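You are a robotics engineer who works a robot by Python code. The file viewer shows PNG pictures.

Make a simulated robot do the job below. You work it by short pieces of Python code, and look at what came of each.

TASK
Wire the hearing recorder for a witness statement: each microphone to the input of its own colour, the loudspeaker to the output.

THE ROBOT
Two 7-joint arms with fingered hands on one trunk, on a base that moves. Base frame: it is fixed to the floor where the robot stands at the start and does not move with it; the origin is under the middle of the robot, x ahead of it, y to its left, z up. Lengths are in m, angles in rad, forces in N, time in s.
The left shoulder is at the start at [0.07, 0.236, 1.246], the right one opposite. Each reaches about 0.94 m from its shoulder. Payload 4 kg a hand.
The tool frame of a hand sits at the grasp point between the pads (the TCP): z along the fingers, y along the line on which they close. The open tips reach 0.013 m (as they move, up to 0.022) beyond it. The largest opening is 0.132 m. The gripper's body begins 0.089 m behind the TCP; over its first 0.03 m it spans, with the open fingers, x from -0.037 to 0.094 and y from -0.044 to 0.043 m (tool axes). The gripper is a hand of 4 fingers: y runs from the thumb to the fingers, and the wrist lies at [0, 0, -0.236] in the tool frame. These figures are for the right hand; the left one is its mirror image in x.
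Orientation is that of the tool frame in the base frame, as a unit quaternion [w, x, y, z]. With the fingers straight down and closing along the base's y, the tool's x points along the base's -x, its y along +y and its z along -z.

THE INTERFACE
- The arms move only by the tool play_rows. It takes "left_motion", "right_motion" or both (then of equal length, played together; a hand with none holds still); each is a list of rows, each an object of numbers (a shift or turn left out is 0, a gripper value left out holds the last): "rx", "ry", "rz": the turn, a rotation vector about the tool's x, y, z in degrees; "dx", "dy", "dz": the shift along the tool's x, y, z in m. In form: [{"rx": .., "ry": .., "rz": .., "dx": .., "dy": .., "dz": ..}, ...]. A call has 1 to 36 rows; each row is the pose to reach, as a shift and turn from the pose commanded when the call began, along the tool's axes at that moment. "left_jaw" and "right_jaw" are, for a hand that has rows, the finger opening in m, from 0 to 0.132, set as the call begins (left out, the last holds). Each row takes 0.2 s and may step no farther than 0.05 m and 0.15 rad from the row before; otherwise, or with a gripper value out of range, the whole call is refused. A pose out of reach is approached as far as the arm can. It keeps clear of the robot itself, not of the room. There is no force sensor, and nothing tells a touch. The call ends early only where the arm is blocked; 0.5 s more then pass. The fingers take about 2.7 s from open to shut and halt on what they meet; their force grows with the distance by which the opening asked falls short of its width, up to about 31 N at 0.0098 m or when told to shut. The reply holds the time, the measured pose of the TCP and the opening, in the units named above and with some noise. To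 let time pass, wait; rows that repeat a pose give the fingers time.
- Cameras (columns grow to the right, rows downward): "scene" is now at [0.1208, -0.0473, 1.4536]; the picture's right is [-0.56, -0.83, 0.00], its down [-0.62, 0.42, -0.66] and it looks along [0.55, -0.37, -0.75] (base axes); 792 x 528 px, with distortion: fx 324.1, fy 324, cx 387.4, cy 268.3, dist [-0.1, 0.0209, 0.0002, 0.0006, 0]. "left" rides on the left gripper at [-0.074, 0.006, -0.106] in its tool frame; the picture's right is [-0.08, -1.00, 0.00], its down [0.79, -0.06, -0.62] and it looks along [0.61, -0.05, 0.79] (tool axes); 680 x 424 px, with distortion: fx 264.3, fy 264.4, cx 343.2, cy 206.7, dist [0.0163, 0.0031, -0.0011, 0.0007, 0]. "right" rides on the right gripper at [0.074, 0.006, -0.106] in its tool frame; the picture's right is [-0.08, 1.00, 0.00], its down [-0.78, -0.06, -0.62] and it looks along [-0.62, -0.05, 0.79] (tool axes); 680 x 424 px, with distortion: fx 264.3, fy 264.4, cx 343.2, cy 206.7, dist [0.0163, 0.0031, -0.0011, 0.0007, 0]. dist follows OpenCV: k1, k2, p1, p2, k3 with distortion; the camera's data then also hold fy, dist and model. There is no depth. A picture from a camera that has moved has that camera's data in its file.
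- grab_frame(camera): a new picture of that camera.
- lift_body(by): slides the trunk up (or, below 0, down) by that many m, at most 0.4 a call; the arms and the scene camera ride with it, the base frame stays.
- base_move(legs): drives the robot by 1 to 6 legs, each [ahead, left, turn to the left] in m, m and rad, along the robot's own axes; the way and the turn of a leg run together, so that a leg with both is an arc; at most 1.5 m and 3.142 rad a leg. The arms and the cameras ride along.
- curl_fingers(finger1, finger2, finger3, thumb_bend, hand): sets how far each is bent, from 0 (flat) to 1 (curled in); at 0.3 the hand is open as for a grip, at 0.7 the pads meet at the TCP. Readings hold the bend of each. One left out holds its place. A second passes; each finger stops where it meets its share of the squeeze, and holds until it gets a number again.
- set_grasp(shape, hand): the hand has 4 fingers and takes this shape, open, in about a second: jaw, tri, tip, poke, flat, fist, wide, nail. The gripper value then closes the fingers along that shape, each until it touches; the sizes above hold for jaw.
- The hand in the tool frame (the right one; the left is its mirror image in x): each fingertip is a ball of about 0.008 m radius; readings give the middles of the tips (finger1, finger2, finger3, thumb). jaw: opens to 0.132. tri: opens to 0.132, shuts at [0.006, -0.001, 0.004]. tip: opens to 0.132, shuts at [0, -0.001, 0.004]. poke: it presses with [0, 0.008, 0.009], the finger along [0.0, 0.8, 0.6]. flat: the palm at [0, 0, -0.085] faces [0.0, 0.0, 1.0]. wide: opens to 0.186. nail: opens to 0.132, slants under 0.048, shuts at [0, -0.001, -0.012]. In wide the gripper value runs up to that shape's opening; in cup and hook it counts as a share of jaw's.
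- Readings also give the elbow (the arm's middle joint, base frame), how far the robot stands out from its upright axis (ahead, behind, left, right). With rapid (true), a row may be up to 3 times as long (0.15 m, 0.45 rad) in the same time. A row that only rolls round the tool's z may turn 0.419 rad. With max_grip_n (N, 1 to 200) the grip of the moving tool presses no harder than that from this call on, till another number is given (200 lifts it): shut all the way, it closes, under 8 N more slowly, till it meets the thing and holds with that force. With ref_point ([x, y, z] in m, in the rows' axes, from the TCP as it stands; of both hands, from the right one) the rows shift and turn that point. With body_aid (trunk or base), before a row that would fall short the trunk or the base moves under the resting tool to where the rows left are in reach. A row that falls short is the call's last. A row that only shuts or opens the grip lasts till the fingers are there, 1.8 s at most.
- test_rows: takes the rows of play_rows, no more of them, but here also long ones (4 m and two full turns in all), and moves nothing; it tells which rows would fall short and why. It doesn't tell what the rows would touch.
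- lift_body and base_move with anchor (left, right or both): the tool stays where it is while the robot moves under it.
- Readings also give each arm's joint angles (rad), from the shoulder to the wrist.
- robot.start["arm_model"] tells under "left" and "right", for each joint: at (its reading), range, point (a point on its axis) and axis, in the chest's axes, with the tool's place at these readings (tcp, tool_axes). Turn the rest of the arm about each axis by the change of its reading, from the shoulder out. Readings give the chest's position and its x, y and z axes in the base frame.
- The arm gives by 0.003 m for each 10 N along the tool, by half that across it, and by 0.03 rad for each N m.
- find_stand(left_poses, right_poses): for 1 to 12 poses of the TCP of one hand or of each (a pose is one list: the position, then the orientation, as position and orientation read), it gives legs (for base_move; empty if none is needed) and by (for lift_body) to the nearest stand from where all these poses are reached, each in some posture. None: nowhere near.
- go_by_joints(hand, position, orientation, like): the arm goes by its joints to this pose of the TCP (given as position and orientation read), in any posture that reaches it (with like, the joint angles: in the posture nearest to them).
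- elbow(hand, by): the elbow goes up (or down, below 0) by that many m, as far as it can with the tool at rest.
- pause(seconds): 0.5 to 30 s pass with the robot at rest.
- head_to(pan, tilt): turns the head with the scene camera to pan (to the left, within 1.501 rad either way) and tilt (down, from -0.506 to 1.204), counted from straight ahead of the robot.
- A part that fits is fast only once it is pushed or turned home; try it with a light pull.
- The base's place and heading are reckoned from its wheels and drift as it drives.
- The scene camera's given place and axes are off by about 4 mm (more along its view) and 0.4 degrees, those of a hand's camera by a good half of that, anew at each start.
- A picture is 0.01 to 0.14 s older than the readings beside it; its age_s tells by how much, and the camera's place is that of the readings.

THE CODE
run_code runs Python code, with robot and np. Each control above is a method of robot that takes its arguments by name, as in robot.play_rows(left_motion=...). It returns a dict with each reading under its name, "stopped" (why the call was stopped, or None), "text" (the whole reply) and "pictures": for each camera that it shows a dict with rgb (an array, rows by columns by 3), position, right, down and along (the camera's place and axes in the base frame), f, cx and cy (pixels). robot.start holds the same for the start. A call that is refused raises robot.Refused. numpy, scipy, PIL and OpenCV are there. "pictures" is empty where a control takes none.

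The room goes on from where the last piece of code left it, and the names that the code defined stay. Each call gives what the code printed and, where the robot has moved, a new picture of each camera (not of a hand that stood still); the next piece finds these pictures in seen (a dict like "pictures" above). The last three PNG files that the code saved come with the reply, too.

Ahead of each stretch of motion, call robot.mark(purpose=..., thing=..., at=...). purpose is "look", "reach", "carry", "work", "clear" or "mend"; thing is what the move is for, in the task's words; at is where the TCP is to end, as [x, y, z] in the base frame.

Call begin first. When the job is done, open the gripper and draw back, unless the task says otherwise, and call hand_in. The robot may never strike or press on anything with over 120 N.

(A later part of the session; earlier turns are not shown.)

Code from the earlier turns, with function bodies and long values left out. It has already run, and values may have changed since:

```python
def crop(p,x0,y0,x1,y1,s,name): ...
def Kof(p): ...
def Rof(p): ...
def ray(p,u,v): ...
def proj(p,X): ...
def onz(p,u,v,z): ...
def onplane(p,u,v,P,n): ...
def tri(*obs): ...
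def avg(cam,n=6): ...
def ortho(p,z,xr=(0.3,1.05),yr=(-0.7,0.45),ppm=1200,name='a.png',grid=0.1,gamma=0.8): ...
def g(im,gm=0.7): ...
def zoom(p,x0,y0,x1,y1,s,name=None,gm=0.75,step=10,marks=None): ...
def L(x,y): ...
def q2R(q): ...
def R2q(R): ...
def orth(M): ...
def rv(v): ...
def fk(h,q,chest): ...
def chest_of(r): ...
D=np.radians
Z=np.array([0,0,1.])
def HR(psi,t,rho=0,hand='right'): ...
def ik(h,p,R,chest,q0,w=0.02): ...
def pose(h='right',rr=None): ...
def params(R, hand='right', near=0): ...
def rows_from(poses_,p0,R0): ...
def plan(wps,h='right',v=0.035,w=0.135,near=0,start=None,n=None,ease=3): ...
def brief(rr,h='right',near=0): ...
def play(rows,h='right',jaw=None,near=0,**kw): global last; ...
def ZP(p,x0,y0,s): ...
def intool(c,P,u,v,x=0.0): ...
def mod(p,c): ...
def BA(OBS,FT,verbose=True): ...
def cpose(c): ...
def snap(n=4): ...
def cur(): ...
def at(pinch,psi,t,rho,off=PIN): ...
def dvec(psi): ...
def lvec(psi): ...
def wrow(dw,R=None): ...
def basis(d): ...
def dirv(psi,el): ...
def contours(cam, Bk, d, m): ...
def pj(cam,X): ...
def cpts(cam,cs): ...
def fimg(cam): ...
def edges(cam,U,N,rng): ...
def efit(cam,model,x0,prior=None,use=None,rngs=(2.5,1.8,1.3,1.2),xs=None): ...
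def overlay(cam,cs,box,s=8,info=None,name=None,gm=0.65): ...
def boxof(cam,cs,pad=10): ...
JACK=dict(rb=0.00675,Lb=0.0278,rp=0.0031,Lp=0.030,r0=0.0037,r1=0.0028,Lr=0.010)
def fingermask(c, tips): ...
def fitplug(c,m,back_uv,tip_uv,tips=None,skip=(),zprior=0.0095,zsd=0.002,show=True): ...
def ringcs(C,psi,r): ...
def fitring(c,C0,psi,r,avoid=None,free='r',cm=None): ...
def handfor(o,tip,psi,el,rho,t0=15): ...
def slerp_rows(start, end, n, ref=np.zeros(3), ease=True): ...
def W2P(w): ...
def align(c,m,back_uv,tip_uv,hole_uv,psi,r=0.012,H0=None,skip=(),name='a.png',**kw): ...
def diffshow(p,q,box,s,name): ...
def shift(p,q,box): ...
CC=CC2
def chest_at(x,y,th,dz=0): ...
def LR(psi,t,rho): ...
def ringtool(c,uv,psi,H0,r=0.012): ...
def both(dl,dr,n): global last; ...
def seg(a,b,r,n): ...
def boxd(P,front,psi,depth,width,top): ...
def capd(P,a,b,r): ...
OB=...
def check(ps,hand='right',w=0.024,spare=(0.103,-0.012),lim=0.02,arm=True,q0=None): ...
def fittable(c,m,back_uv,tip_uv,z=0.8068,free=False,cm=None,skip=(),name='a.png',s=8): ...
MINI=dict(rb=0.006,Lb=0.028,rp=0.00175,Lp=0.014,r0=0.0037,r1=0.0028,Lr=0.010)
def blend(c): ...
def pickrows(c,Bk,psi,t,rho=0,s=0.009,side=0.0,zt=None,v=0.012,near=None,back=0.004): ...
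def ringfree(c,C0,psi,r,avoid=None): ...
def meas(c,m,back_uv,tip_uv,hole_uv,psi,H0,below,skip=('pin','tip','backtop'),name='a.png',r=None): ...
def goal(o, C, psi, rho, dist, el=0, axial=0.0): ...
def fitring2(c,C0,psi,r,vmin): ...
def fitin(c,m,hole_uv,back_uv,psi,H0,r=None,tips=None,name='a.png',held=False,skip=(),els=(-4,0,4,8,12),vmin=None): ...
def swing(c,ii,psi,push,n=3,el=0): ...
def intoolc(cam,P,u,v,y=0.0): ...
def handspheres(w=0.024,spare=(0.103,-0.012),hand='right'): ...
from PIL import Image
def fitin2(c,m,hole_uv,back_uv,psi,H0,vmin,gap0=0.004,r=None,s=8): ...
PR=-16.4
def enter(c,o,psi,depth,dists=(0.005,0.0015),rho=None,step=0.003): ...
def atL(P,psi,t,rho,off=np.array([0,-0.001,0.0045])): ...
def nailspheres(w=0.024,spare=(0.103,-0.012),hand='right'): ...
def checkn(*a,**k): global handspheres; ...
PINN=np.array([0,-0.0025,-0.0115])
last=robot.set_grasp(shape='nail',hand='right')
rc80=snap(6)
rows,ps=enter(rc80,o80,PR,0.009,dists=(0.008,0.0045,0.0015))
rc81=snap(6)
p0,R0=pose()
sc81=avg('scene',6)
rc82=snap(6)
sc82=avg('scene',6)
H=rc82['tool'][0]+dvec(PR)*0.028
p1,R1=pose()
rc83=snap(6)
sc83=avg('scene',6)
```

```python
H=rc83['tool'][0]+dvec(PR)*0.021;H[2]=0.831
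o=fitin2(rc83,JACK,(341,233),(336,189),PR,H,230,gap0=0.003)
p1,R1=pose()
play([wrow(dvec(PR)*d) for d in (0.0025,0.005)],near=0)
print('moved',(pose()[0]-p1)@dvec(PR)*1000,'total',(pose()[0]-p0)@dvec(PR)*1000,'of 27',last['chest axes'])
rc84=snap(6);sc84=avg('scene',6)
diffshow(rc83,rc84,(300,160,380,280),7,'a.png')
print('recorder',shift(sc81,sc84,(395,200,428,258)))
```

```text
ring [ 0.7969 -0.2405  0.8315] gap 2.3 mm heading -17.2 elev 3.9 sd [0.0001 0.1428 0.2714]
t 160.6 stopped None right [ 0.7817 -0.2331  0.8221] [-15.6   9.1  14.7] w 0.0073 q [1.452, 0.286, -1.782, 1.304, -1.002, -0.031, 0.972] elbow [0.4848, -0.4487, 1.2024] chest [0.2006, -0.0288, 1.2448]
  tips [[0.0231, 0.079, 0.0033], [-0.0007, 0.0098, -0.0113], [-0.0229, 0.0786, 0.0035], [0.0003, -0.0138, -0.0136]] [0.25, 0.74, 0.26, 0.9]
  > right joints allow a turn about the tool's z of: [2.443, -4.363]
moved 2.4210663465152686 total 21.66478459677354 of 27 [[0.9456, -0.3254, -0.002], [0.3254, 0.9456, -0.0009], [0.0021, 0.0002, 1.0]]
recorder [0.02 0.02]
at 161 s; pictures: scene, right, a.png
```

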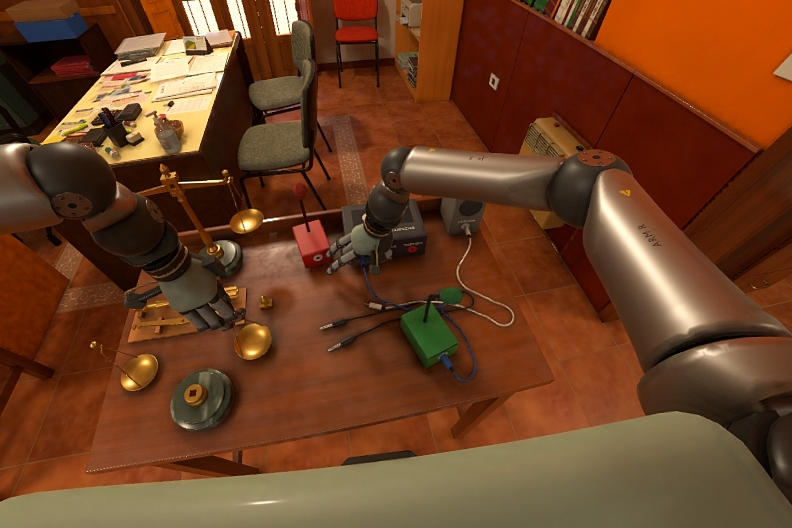

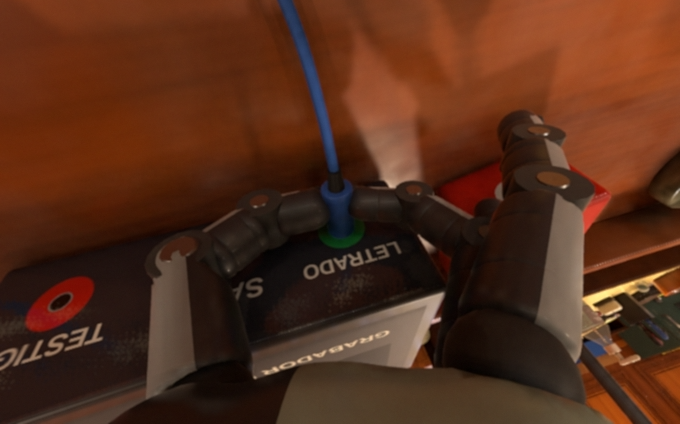

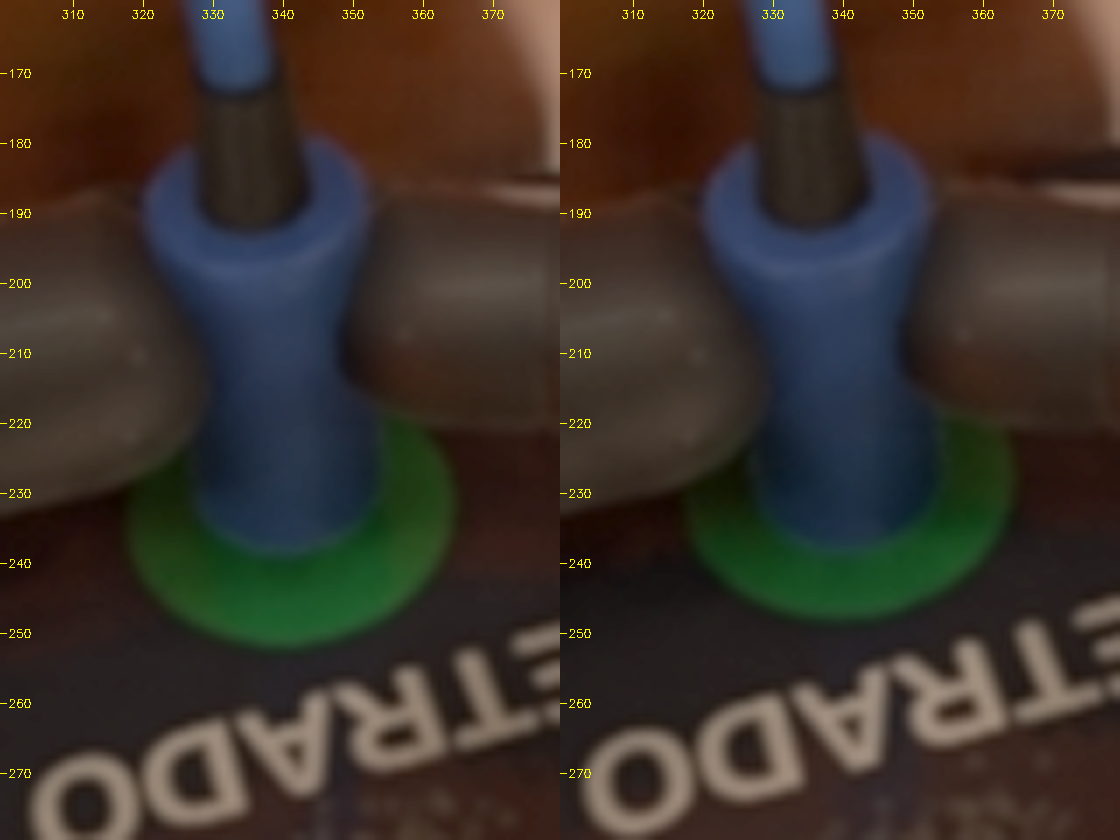

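```python
p1,R1=pose()
play([wrow(dvec(PR)*0.0025)],near=0)
print('moved',(pose()[0]-p1)@dvec(PR)*1000,'total',(pose()[0]-p0)@dvec(PR)*1000,'of 29.5',last['chest axes'])
rc85=snap(6);sc85=avg('scene',6)
print('ring shift',shift(rc84,rc85,(315,240,385,275)),'plug',shift(rc84,rc85,(320,175,352,200)),'recorder',shift(sc81,sc85,(395,200,428,258)))
H=rc85['tool'][0]+dvec(PR)*0.019;H[2]=0.831
o=fitin2(rc85,JACK,(341,229.5),(336,189),PR,H,228,gap0=0.0);Image.fromarray(o['im']).save('a.png')
ortho(sc85,0.805,(0.5,0.85),(-0.5,-0.03),2600,'b.png',0.05,0.7);
```

```text
t 161.1 stopped None right [ 0.7819 -0.2332  0.8221] [-15.5   9.1  14.8] w 0.0073 q [1.452, 0.283, -1.782, 1.295, -1.002, -0.028, 0.969] elbow [0.4863, -0.4499, 1.1987] chest [0.1992, -0.0278, 1.2443]
  tips [[0.0231, 0.079, 0.0033], [-0.0007, 0.0098, -0.0113], [-0.0229, 0.0786, 0.0035], [0.0003, -0.0138, -0.0136]] [0.25, 0.74, 0.26, 0.9]
  > right joints allow a turn about the tool's z of: [2.443, -4.363]
moved 0.2200969405923814 total 21.88488153736592 of 29.5 [[0.9456, -0.3254, -0.001], [0.3254, 0.9456, -0.0008], [0.0012, 0.0004, 1.0]]
ring shift [ 0.01 -0.33] plug [ 0.06 -0.14] recorder [0.05 0.08]
ring [ 0.7979 -0.24    0.831 ] gap 0.3 mm heading -15.8 elev 0.6 sd [0.0001 0.1408 0.3318]
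at 161 s; pictures: scene, a.png, b.png
```

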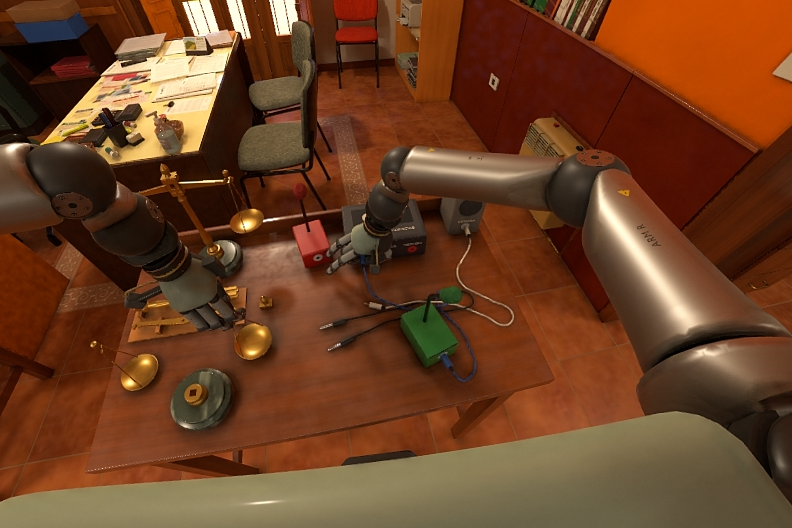

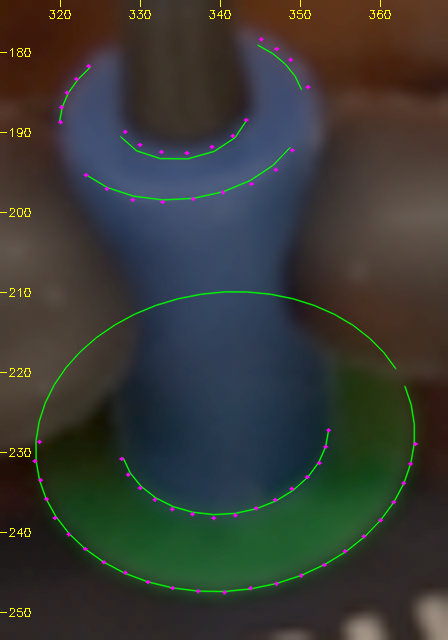

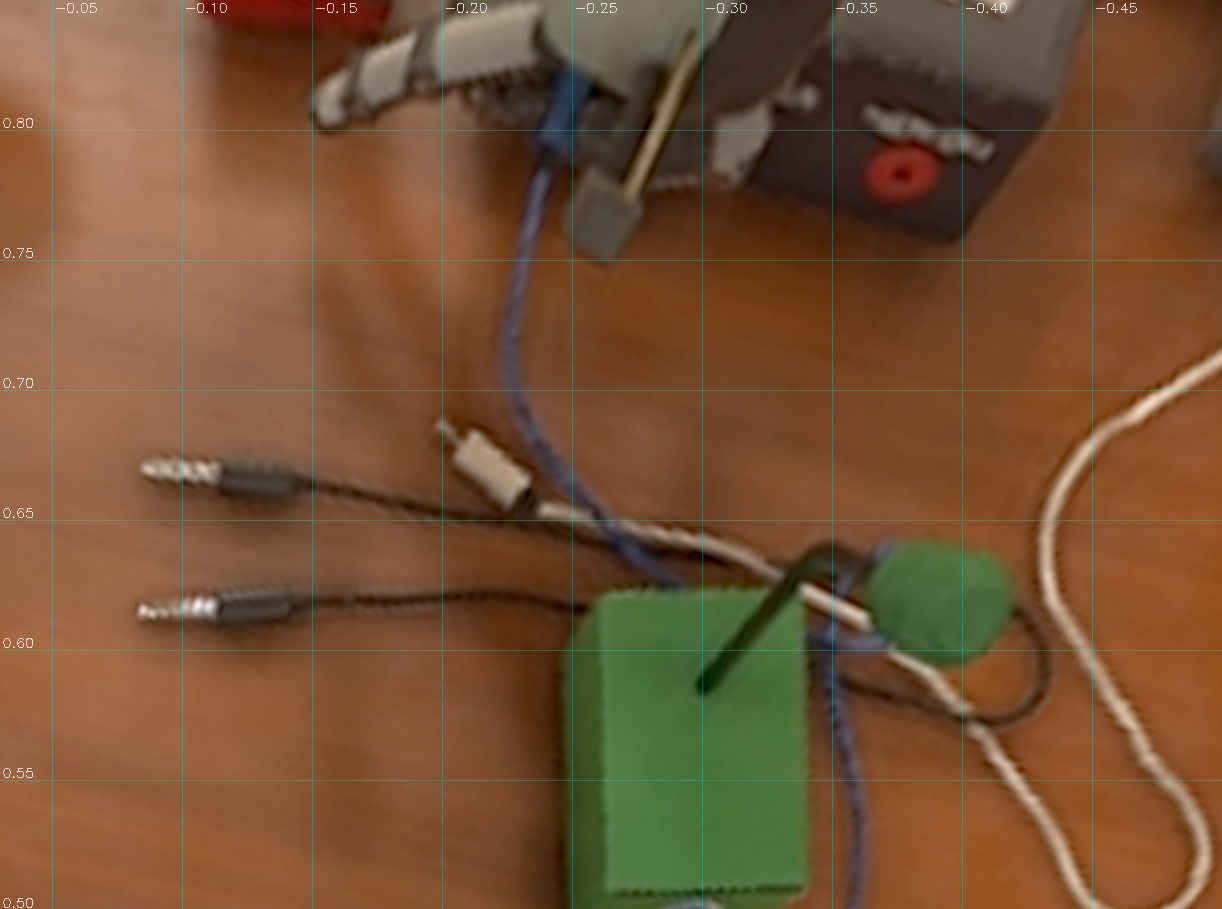

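```python
OB['gplug']=lambda P:capd(P,np.array([0.7975,-0.2405,0.831]),np.array([0.7975,-0.2405,0.831])-0.028*dvec(PR),0.0068)
Bw=np.array([0.6593,-0.2231,0.807]);psw=45
wpre=at(Bw+0.007*dvec(psw),psw,3,1,PINN);wpre[2]=0.84
p0,R0=pose();pc=p0+dvec(PR)*0.0075   # commanded pose is ahead by the lag
a0=params(R0,near=0)
up=Z*np.cos(D(15))-lvec(PR)*np.sin(D(15))
un=(p0-dvec(PR)*0.0005,R0)
rows1,ps=plan([list(p0-dvec(PR)*0.004+up*0.022)+list(a0),[0.745,-0.232,0.862,0,7,10],wpre],near=0,v=0.028,start=un,ease=2)
checkn(ps,w=0.024,lim=0.025)
robot.mark(purpose='clear',thing='plug of the green microphone lead',at=list(ps[1][0]))
play(rows_from([un]*3,pc,R0),jaw=0.022,near=0)
robot.mark(purpose='reach',thing='plug of the loudspeaker lead',at=list(wpre[:3]))
play(rows1,near=30)
rc86=snap(8);sc86=avg('scene',8)
zoom(rc86,220,40,460,240,5,'a.png');
```

```text
near: [('finger', 'gplug', 5.7, 0), ('thumb', 'rec', 8.1, 0), ('thumb', 'gplug', 9.0, 0), ('spare', 'rmic', 13.6, 0), ('camera', 'gneck', 13.9, 11), ('finger', 'rec', 14.4, 0), ('spare', 'rec', 15.9, 0)]
t 162.2 stopped None right [ 0.7835 -0.2321  0.8214] [-15.8   9.4  14.8] w 0.0189 q [1.45, 0.293, -1.778, 1.316, -1.0, -0.042, 0.979] elbow [0.4845, -0.4517, 1.1977] chest [0.2037, -0.0282, 1.2461]
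  tips [[0.0224, 0.0872, 0.0002], [-0.0002, 0.0175, -0.0109], [-0.0236, 0.0875, -0.0015], [0.0003, -0.0213, -0.0134]] [0.17, 0.7, 0.18, 0.51]
  > right joints allow a turn about the tool's z of: [2.269, -4.363]
t 165.1 stopped None right [ 0.6648 -0.2153  0.8396] [44.5  2.9  0.8] w 0.0233 q [1.642, 0.248, -1.965, 1.658, -1.134, 0.031, 0.297] elbow [0.4938, -0.4387, 1.2573] chest [0.2031, -0.0287, 1.2454]
  tips [[0.023, 0.1023, -0.0118], [-0.0004, 0.019, -0.0114], [-0.0234, 0.1024, -0.0125], [0.0003, -0.0213, -0.0134]] [0.0, 0.69, 0.01, 0.52]
  > right joints allow a turn about the tool's z of: [2.793, -3.491]
at 165 s; pictures: scene, right, a.png
```

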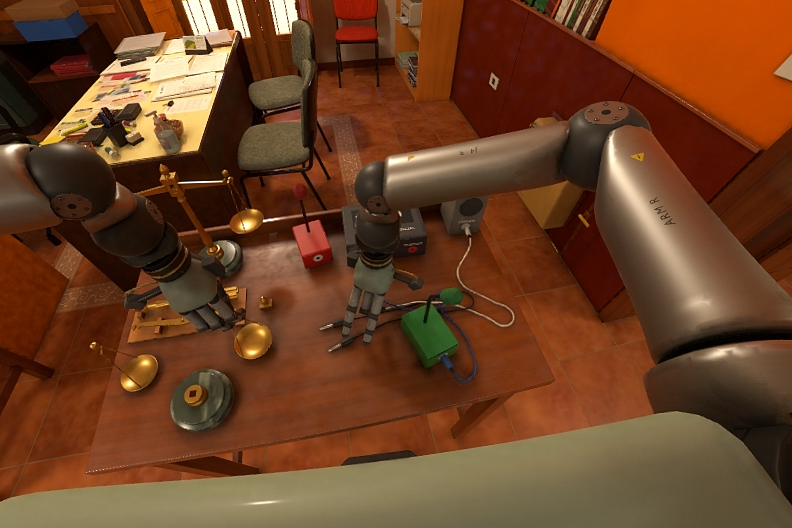

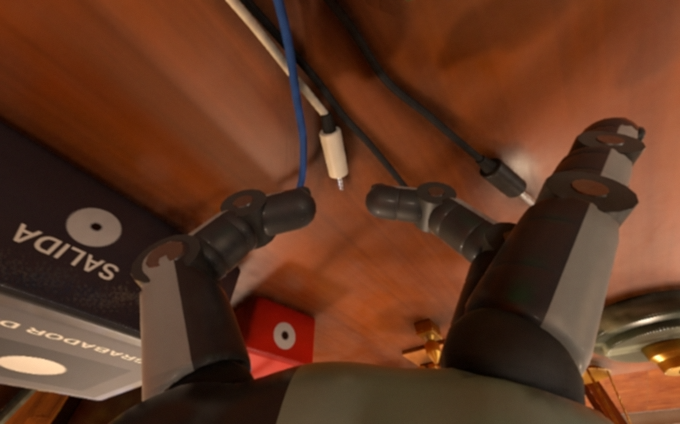

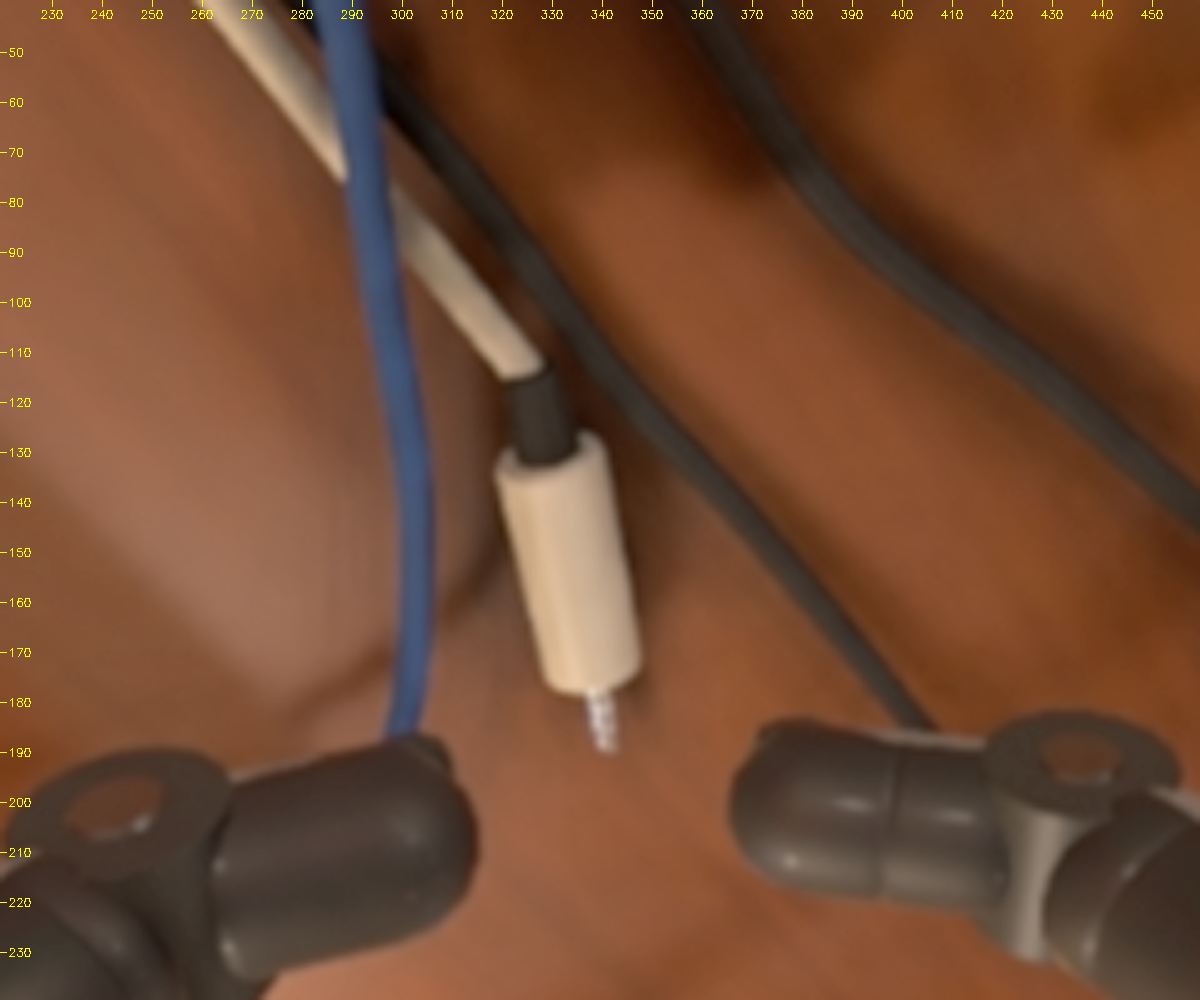

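```python
Bk,psb=fittable(rc86,MINI,(329.5,131.5),(341,188),z=0.8062,name='a.png',skip=('tip',))
cm=mod(rc86,CC)
def rel(X): X=X-Bk;return 'along %.1f left %.1f z %.4f'%(X@dvec(psb)*1000,X@lvec(psb)*1000,X[2]+Bk[2])
for uv in [(334,104),(345,118),(357,131),(369,143),(381,156),(392,169),(404,184)]: print('black',rel(onz(cm,*uv,0.8025)))
for zz in (0.803,0.809):
  for uv in [(293,75),(297,100),(301,120),(303,140),(303,160),(301,180)]: print('blue',rel(onz(cm,*uv,zz)))
print('black near plug',rel(onz(cm,486,163,0.807)),rel(onz(cm,520,189,0.807)))
# blue lead in 3D from two cameras
lc86=avg('left',8)
pts=[]
for uv in [(293,75),(297,100),(301,120),(303,140),(303,160),(301,180)]:
    pts.append([onz(cm,*uv,z) for z in (0.803,0.809,0.815)])
pts=np.array(pts).reshape(-1,3)
ims=[]
for c in (sc85,):
    U=pj(c,pts);x0,y0=(U.min(0)-14).astype(int);x1,y1=(U.max(0)+14).astype(int)
    zoom(c,x0,y0,x1,y1,14,'b.png',marks=np.vstack([U,pj(c,Bk),pj(c,Bk+0.028*dvec(psb))]))
```

```text
back [ 0.6549 -0.2294] heading 49.5
black along -12.4 left 5.0 z 0.8025
black along -3.9 left 9.5 z 0.8025
black along 4.7 left 15.0 z 0.8025
black along 13.3 left 21.0 z 0.8025
black along 23.2 left 27.4 z 0.8025
black along 33.8 left 33.6 z 0.8025
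black along 47.0 left 40.9 z 0.8025
blue along -29.6 left -12.2 z 0.8030
blue along -17.8 left -13.5 z 0.8030
blue along -7.1 left -14.4 z 0.8030
blue along 4.6 left -16.4 z 0.8030
blue along 17.5 left -19.9 z 0.8030
blue along 31.7 left -25.1 z 0.8030
blue along -31.0 left -10.9 z 0.8090
blue along -19.7 left -12.3 z 0.8090
blue along -9.4 left -13.1 z 0.8090
blue along 1.7 left -15.0 z 0.8090
blue along 14.1 left -18.3 z 0.8090
blue along 27.7 left -23.3 z 0.8090
black near plug along 36.4 left 89.1 z 0.8070 along 61.0 left 114.6 z 0.8070
at 165 s; pictures: a.png, b.png
```

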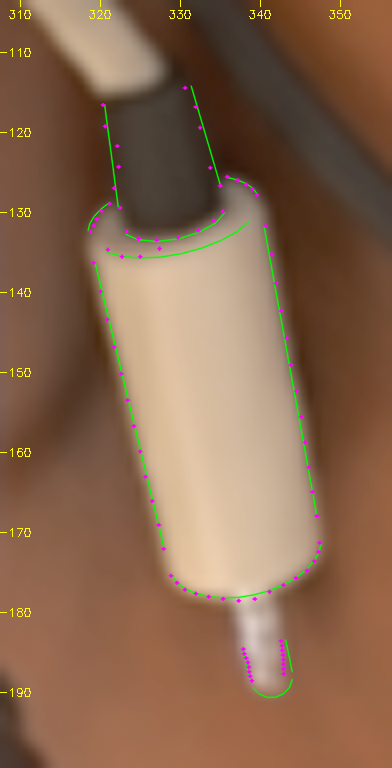

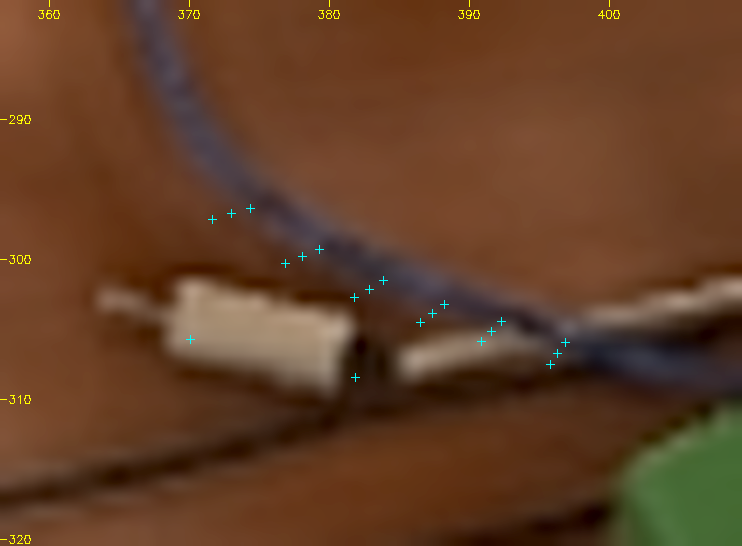

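```python
Bn=Bk+0.0364*dvec(psb)+0.0891*lvec(psb);Bn[2]=0.807;Fn=Bk+0.061*dvec(psb)+0.1146*lvec(psb);dn=(Fn-Bn);dn[2]=0;dn/=np.linalg.norm(dn)
OB['bnear']=lambda P:capd(P,Bn+dn*0.004,Bn+dn*0.026,0.0068)
PINN=np.array([0,-0.002,-0.0118])
def wp(s,l,hb,psi,t,rho):
    w=at(Bk+s*dvec(psb)+l*lvec(psb),psi,t,rho,PINN);R=HR(psi,t,rho)
    low=min((R@np.array([0,-0.0185,-0.0125]))[2],(R@np.array([0,0.0155,-0.0115]))[2]+0.001)
    w[2]=0.8111+hb-low;return w
print('check',wp(0,0,0,0,3,1)[2])
ph=psb+6
wps=[wp(0.033,0.004,0.016,ph,8,4.5),wp(0.033,0.002,0.004,ph,9,4.5),wp(0.028,0.0005,0.001,ph,9,3.8),wp(0.019,0,0.0007,ph,8,2.5),wp(0.0075,0,0.0003,ph,6,2.0)]
rows,ps=plan(wps,near=45,v=0.008,w=0.05,start=rc86['tool'],ease=2);print(len(rows))
for i in range(3,len(ps)): 
    print(i,((ps[i][0]+ps[i][1]@PINN-Bk)@dvec(psb)*1000).round(1),end='');checkn([ps[i]],w=0.017,lim=0.006,arm=False)
checkn(ps,w=0.017,lim=0.02)
```

```text
check 0.7989419015360966
12
3 27.2  near: []
4 31.1  near: []
5 33.0  near: []
6 33.3  near: []
7 30.4  near: [('thumb', 'table', 2.1, 0), ('spare', 'bnear', 3.4, 0), ('finger', 'table', 5.4, 0)]
8 22.8  near: [('thumb', 'table', 1.1, 0), ('spare', 'bnear', 3.2, 0), ('spare', 'table', 3.7, 0), ('finger', 'table', 3.7, 0)]
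9 15.1  near: [('thumb', 'table', 0.9, 0), ('spare', 'table', 2.5, 0), ('finger', 'table', 3.1, 0)]
10 10.0  near: [('thumb', 'table', 0.8, 0), ('spare', 'table', 2.2, 0), ('finger', 'table', 2.8, 0)]
11 7.5  near: [('thumb', 'table', 0.7, 0), ('spare', 'table', 2.2, 0), ('finger', 'table', 2.7, 0)]
  near: [('thumb', 'table', 0.7, 11), ('spare', 'table', 2.2, 10), ('finger', 'table', 2.7, 11), ('spare', 'bnear', 3.2, 8), ('camera', 'gneck', 14.3, 0)]
at 165 s; pictures: none, as the robot has not moved
```

```python
wps=[wp(0.033,0.004,0.016,ph,8,4.5),wp(0.033,0.002,0.004,ph,9,4.2),wp(0.028,0.0005,0.0008,ph,8.5,3.3),wp(0.019,0,0.0004,ph,5,1.6),wp(0.007,0,0.0001,ph,3,1.0)]
rows,ps=plan(wps,near=45,v=0.007,w=0.05,start=rc86['tool'],ease=2);print(len(rows));checkn(ps,w=0.017,lim=0.006)
robot.mark(purpose='reach',thing='plug of the loudspeaker lead',at=list(ps[-1][0]))
play(rows,jaw=0.017,near=45)
rc87=snap(8);print(rc87['tool'][0]-ps[-1][0])
zoom(rc87,250,120,430,280,6,'a.png');
```

```text
14
  near: [('thumb', 'table', 0.5, 13), ('spare', 'table', 1.1, 13), ('spare', 'bnear', 1.2, 9), ('finger', 'table', 2.0, 13)]
t 168.2 stopped None right [ 0.6605 -0.2212  0.7983] [55.2  3.4  1.7] w 0.0169 q [1.611, 0.237, -2.059, 1.616, -1.028, 0.037, 0.08] elbow [0.4971, -0.439, 1.2432] chest [0.2038, -0.0289, 1.2448]
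  tips [[0.023, 0.1023, -0.0118], [0.001, 0.0156, -0.011], [-0.0233, 0.1018, -0.0125], [0.0003, -0.0179, -0.0118]] [0.01, 0.71, 0.02, 0.54]
  > right joints allow a turn about the tool's z of: [3.142, -3.316]
[0.0006 0.0016 0.0008]
at 168 s; pictures: scene, right, a.png
```

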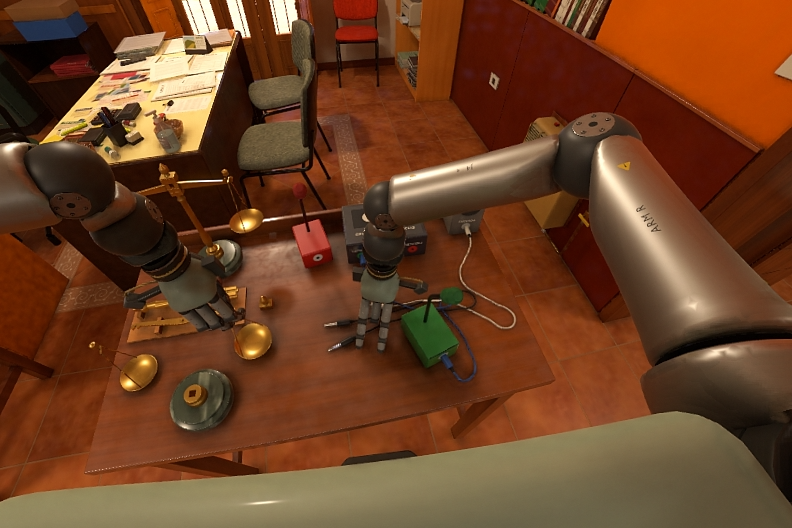

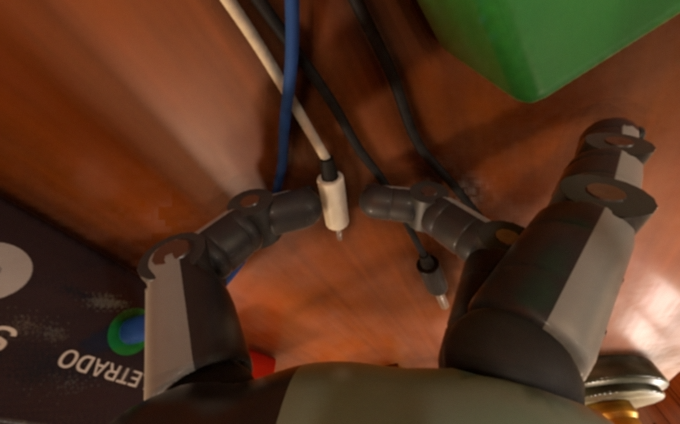

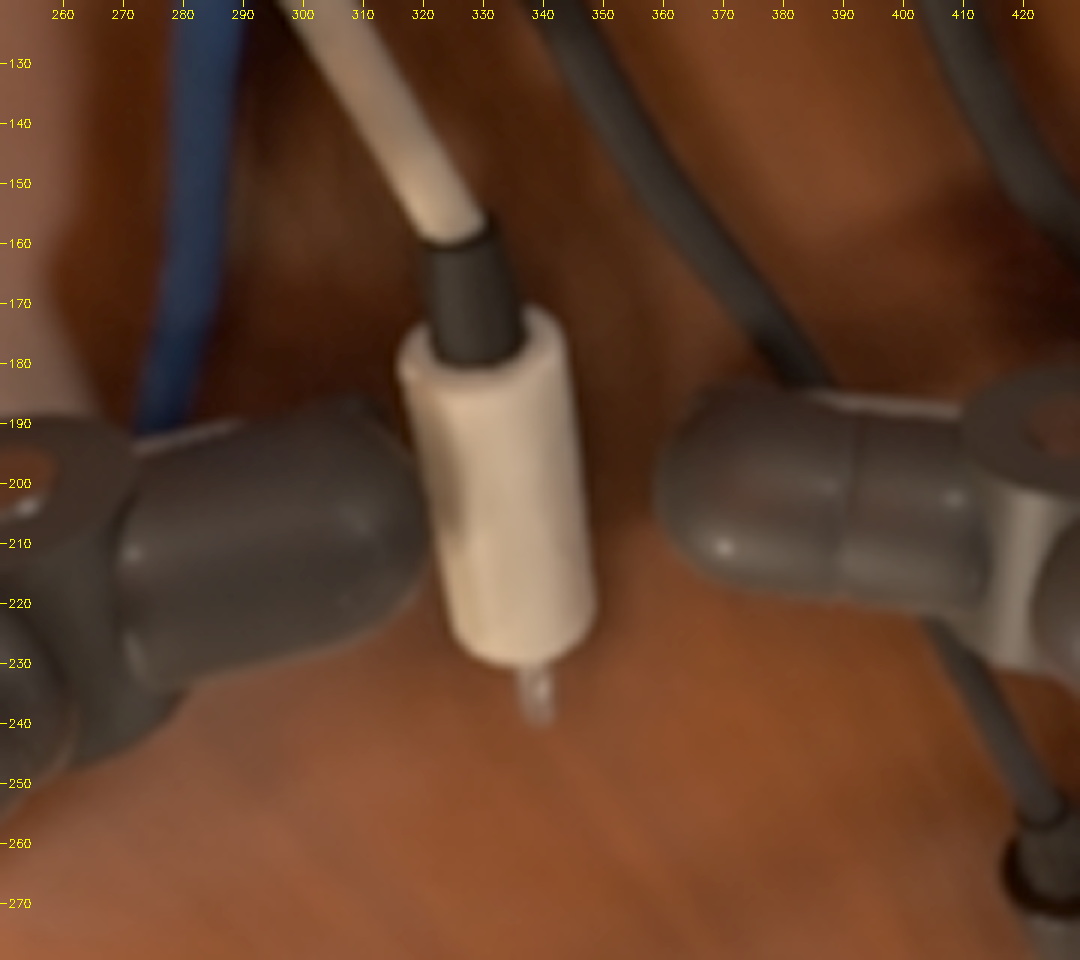

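```python
Bk,psb=fittable(rc87,MINI,(329.5,178.5),(339,238),z=0.8062,name='a.png',skip=('tip',))
p,R=rc87['tool'];print('back in tool',R.T@(Bk-p)*1000,'s',(p+R@PINN-Bk)@dvec(psb)*1000,'l',(p+R@PINN-Bk)@lvec(psb)*1000)
o=fitplug(rc87,MINI,(329.5,178.5),(339,238),zprior=0.0045+0.003,zsd=0.01,skip=('tip',));print(o['Bk'])
```

```text
back [ 0.6548 -0.2336] heading 56.5
back in tool [12.3173 -4.0336 -7.2518] s 12.056207394282579 l 1.623097398238542
init [12.8782 -3.8861 -9.5279] [0.7 5.3] | fit [12.8506 -3.8042 -9.0538] [0.9 6.1] sd [0.28 0.06 0.52] [0.12 0.57] below,along [ 3.6381 11.919 ]
 tip [ 0.6776 -0.1991  0.806 ] heading 56.2 elev -2.6
[ 0.6543 -0.234   0.808 ]
at 168 s; pictures: a.png
```

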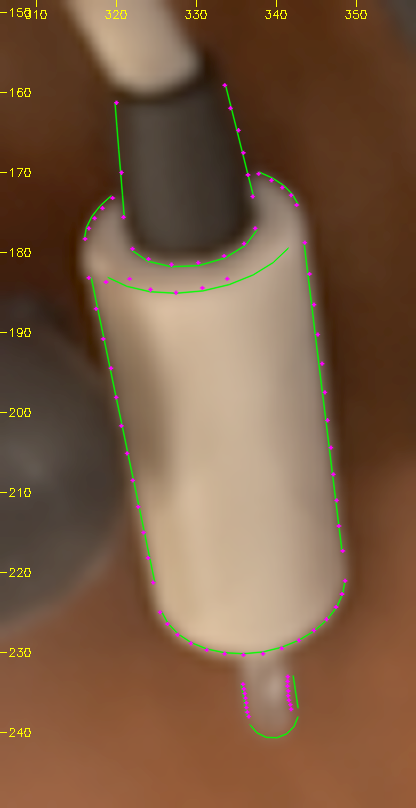

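```python
p,R=rc87['tool'];a=params(R,near=50)
R1=HR(a[0],a[1]-0.3,a[2]-0.5)
p1=p-lvec(psb)*0.002-dvec(psb)*0.0015;p2=p-lvec(psb)*0.0022-dvec(psb)*0.0062-Z*0.0006
play(rows_from([(p1,R),((p1+p2)/2,R1),(p2,R1)],p,R),near=45)
rc88=snap(8);print(rc88['tool'][0]-p2,rc88['tool'][0])
diffshow(rc87,rc88,(280,140,400,260),6,'b.png')
sh=shift(rc87,rc88,(322,165,345,232));print(sh)
```

```text
t 169.1 stopped None right [ 0.6592 -0.2285  0.7985] [55.2  2.9  1.1] w 0.0177 q [1.614, 0.246, -2.063, 1.625, -1.033, 0.028, 0.08] elbow [0.4936, -0.4386, 1.2425] chest [0.2036, -0.0286, 1.2449]
  tips [[0.023, 0.1023, -0.0118], [-0.0002, 0.017, -0.0106], [-0.0233, 0.1018, -0.0125], [0.0003, -0.0179, -0.0118]] [0.01, 0.71, 0.02, 0.54]
  > right joints allow a turn about the tool's z of: [3.142, -3.316]
[-0.0001  0.0006  0.0003] [ 0.6569 -0.2265  0.7995]
[0.13 0.24]
at 169 s; pictures: scene, right, b.png
```

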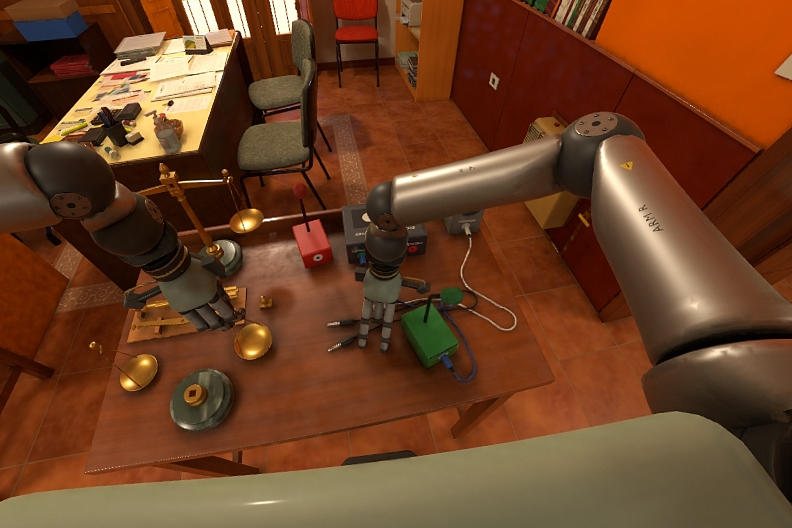

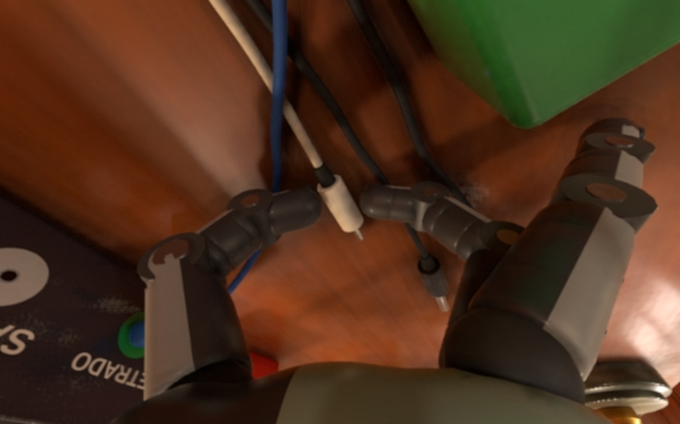

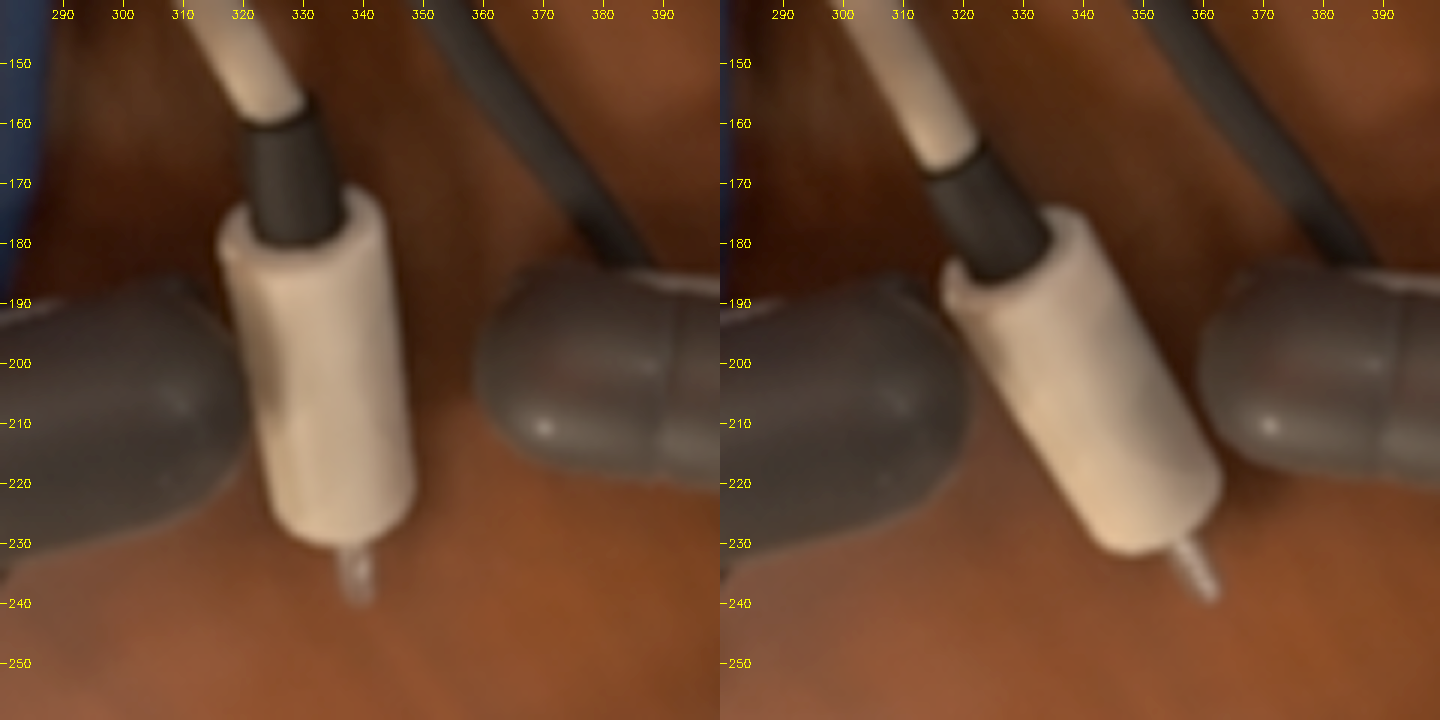

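```python
p,R=rc88['tool'];a=params(R,near=50);c0=p+R@PINN
ps=[]
for s in (0.5,1,1,1):
    R1=HR(a[0]+9*s,a[1],a[2]);ps.append((c0-R1@PINN-Z*0.0002*s,R1))
play(rows_from(ps,p,R),jaw=0.0,near=45,max_grip_n=5)
rc89=snap(8);print(rc89['tool'][0])
zoom(rc89,270,130,410,270,7,'a.png');
```

```text
t 170.4 stopped None right [ 0.6569 -0.2303  0.7976] [64.5  2.6  1.3] w 0.0087 q [1.628, 0.236, -2.087, 1.62, -1.018, 0.054, -0.077] elbow [0.4931, -0.4358, 1.2492] chest [0.2036, -0.0288, 1.2448]
  tips [[0.023, 0.0974, -0.008], [0.0003, 0.0105, -0.012], [-0.023, 0.0959, -0.006], [-0.0011, -0.0138, -0.0133]] [0.06, 0.73, 0.08, 0.89]
  > right joints allow a turn about the tool's z of: [3.142, -3.142]
[ 0.6556 -0.2286  0.7993]
at 170 s; pictures: scene, right, a.png
```

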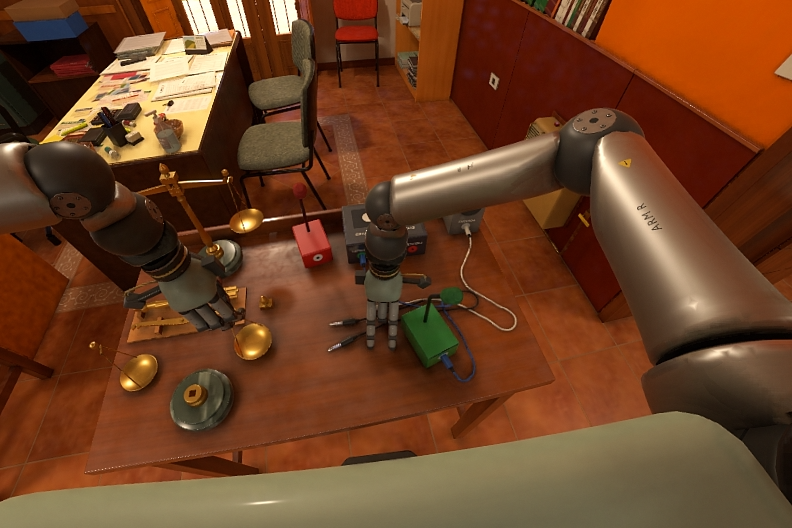

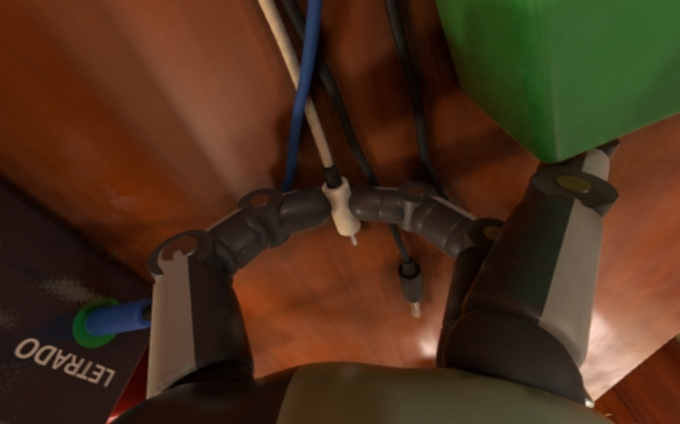

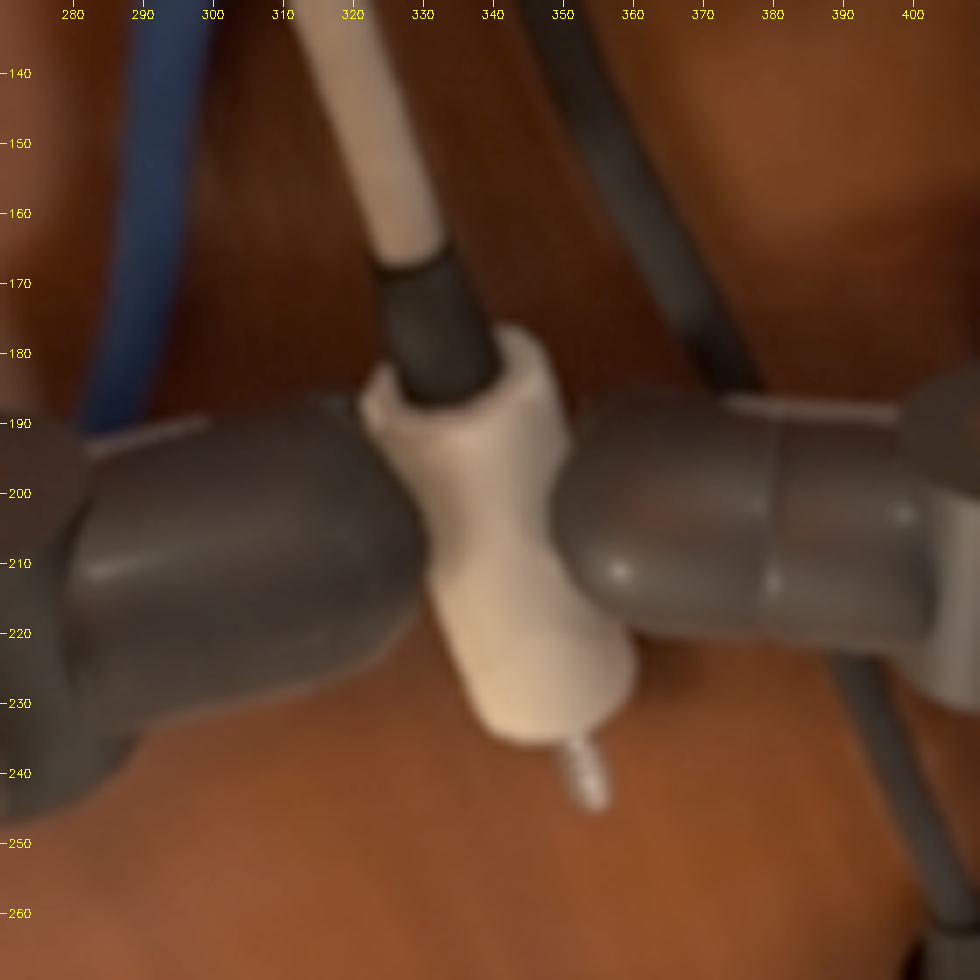

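```python
o89=fitplug(rc89,MINI,(334.5,184.5),(354.5,242.5),zprior=0.0045+0.0035,zsd=0.002,skip=('tip',))
HS=np.array([0.7797,-0.3015,0.831])
p0,R0=rc89['tool'];a0=params(R0,near=50)
R1=HR(PR+2,6,22);tipw=HS-dvec(PR)*0.022+Z*0.012;wend=list(tipw-R1@o89['tipt'])+[PR+2,6,22];print(np.round(wend,4))
rows0=[(p0+Z*z,R0) for z in (0.001,0.003,0.007)]
rows1,ps=plan([[p0[0]+0.008,p0[1]+0.002,0.832,a0[0]-5,3,3],[0.69,-0.24,0.85,30,4,12],[0.715,-0.272,0.845,0,5,20],wend],near=50,v=0.014,w=0.1,start=rows0[-1],ease=3)
ps=rows0+ps;print(len(ps));m=checkn(ps[4:],w=0.01,spare=(0.082,0.002),lim=0.025)
robot.mark(purpose='carry',thing='plug of the loudspeaker lead',at=list(wend[:3]))
if m>0.005:
    play(rows_from(ps,p0,R0),near=0)
    rc90=snap(8);print(pj(mod(rc90,CC),HS));sc90=avg('scene',6)
    zoom(rc90,280,150,400,290,7,'a.png');
```

```text
init [ 9.7721 -2.0169 -9.7486] [9.7 3.6] | fit [ 7.747  -2.5216 -5.6738] [ 9.9 -0.1] sd [0.29 0.05 0.44] [0.14 0.41] below,along [6.8577 8.1886]
 tip [ 0.6659 -0.1966  0.8067] heading 74.4 elev 3.0
[  0.7266  -0.288    0.8327 -14.4      6.      22.    ]
22
  near: [('spare', 'table', 5.0, 0), ('spare', 'gmic', 13.1, 0), ('thumb', 'table', 17.3, 0), ('spare', 'gplug', 18.9, 17), ('finger', 'table', 19.1, 0), ('spare', 'bnear', 19.3, 0)]
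at 170 s; pictures: none, as the robot has not moved
```

```python
play(rows_from(ps,p0,R0),near=0)
rc90=snap(8);print(pj(mod(rc90,CC),HS));sc90=avg('scene',6)
zoom(rc90,280,150,400,290,7,'a.png');
```

```text
t 175.4 stopped None right [ 0.7273 -0.2894  0.8318] [-14.4   6.6  21.9] w 0.006 q [1.424, 0.574, -1.738, 1.524, -0.949, 0.049, 0.876] elbow [0.4243, -0.5274, 1.1952] chest [0.203, -0.0291, 1.2476]
  tips [[0.0221, 0.0912, -0.003], [0.0001, 0.0094, -0.0116], [-0.0231, 0.0831, 0.0011], [-0.0005, -0.0135, -0.0117]] [0.12, 0.74, 0.22, 0.89]
  > right joints allow a turn about the tool's z of: [2.269, -4.189]
[[347.9071 252.7148]]
at 175 s; pictures: scene, right, a.png
```

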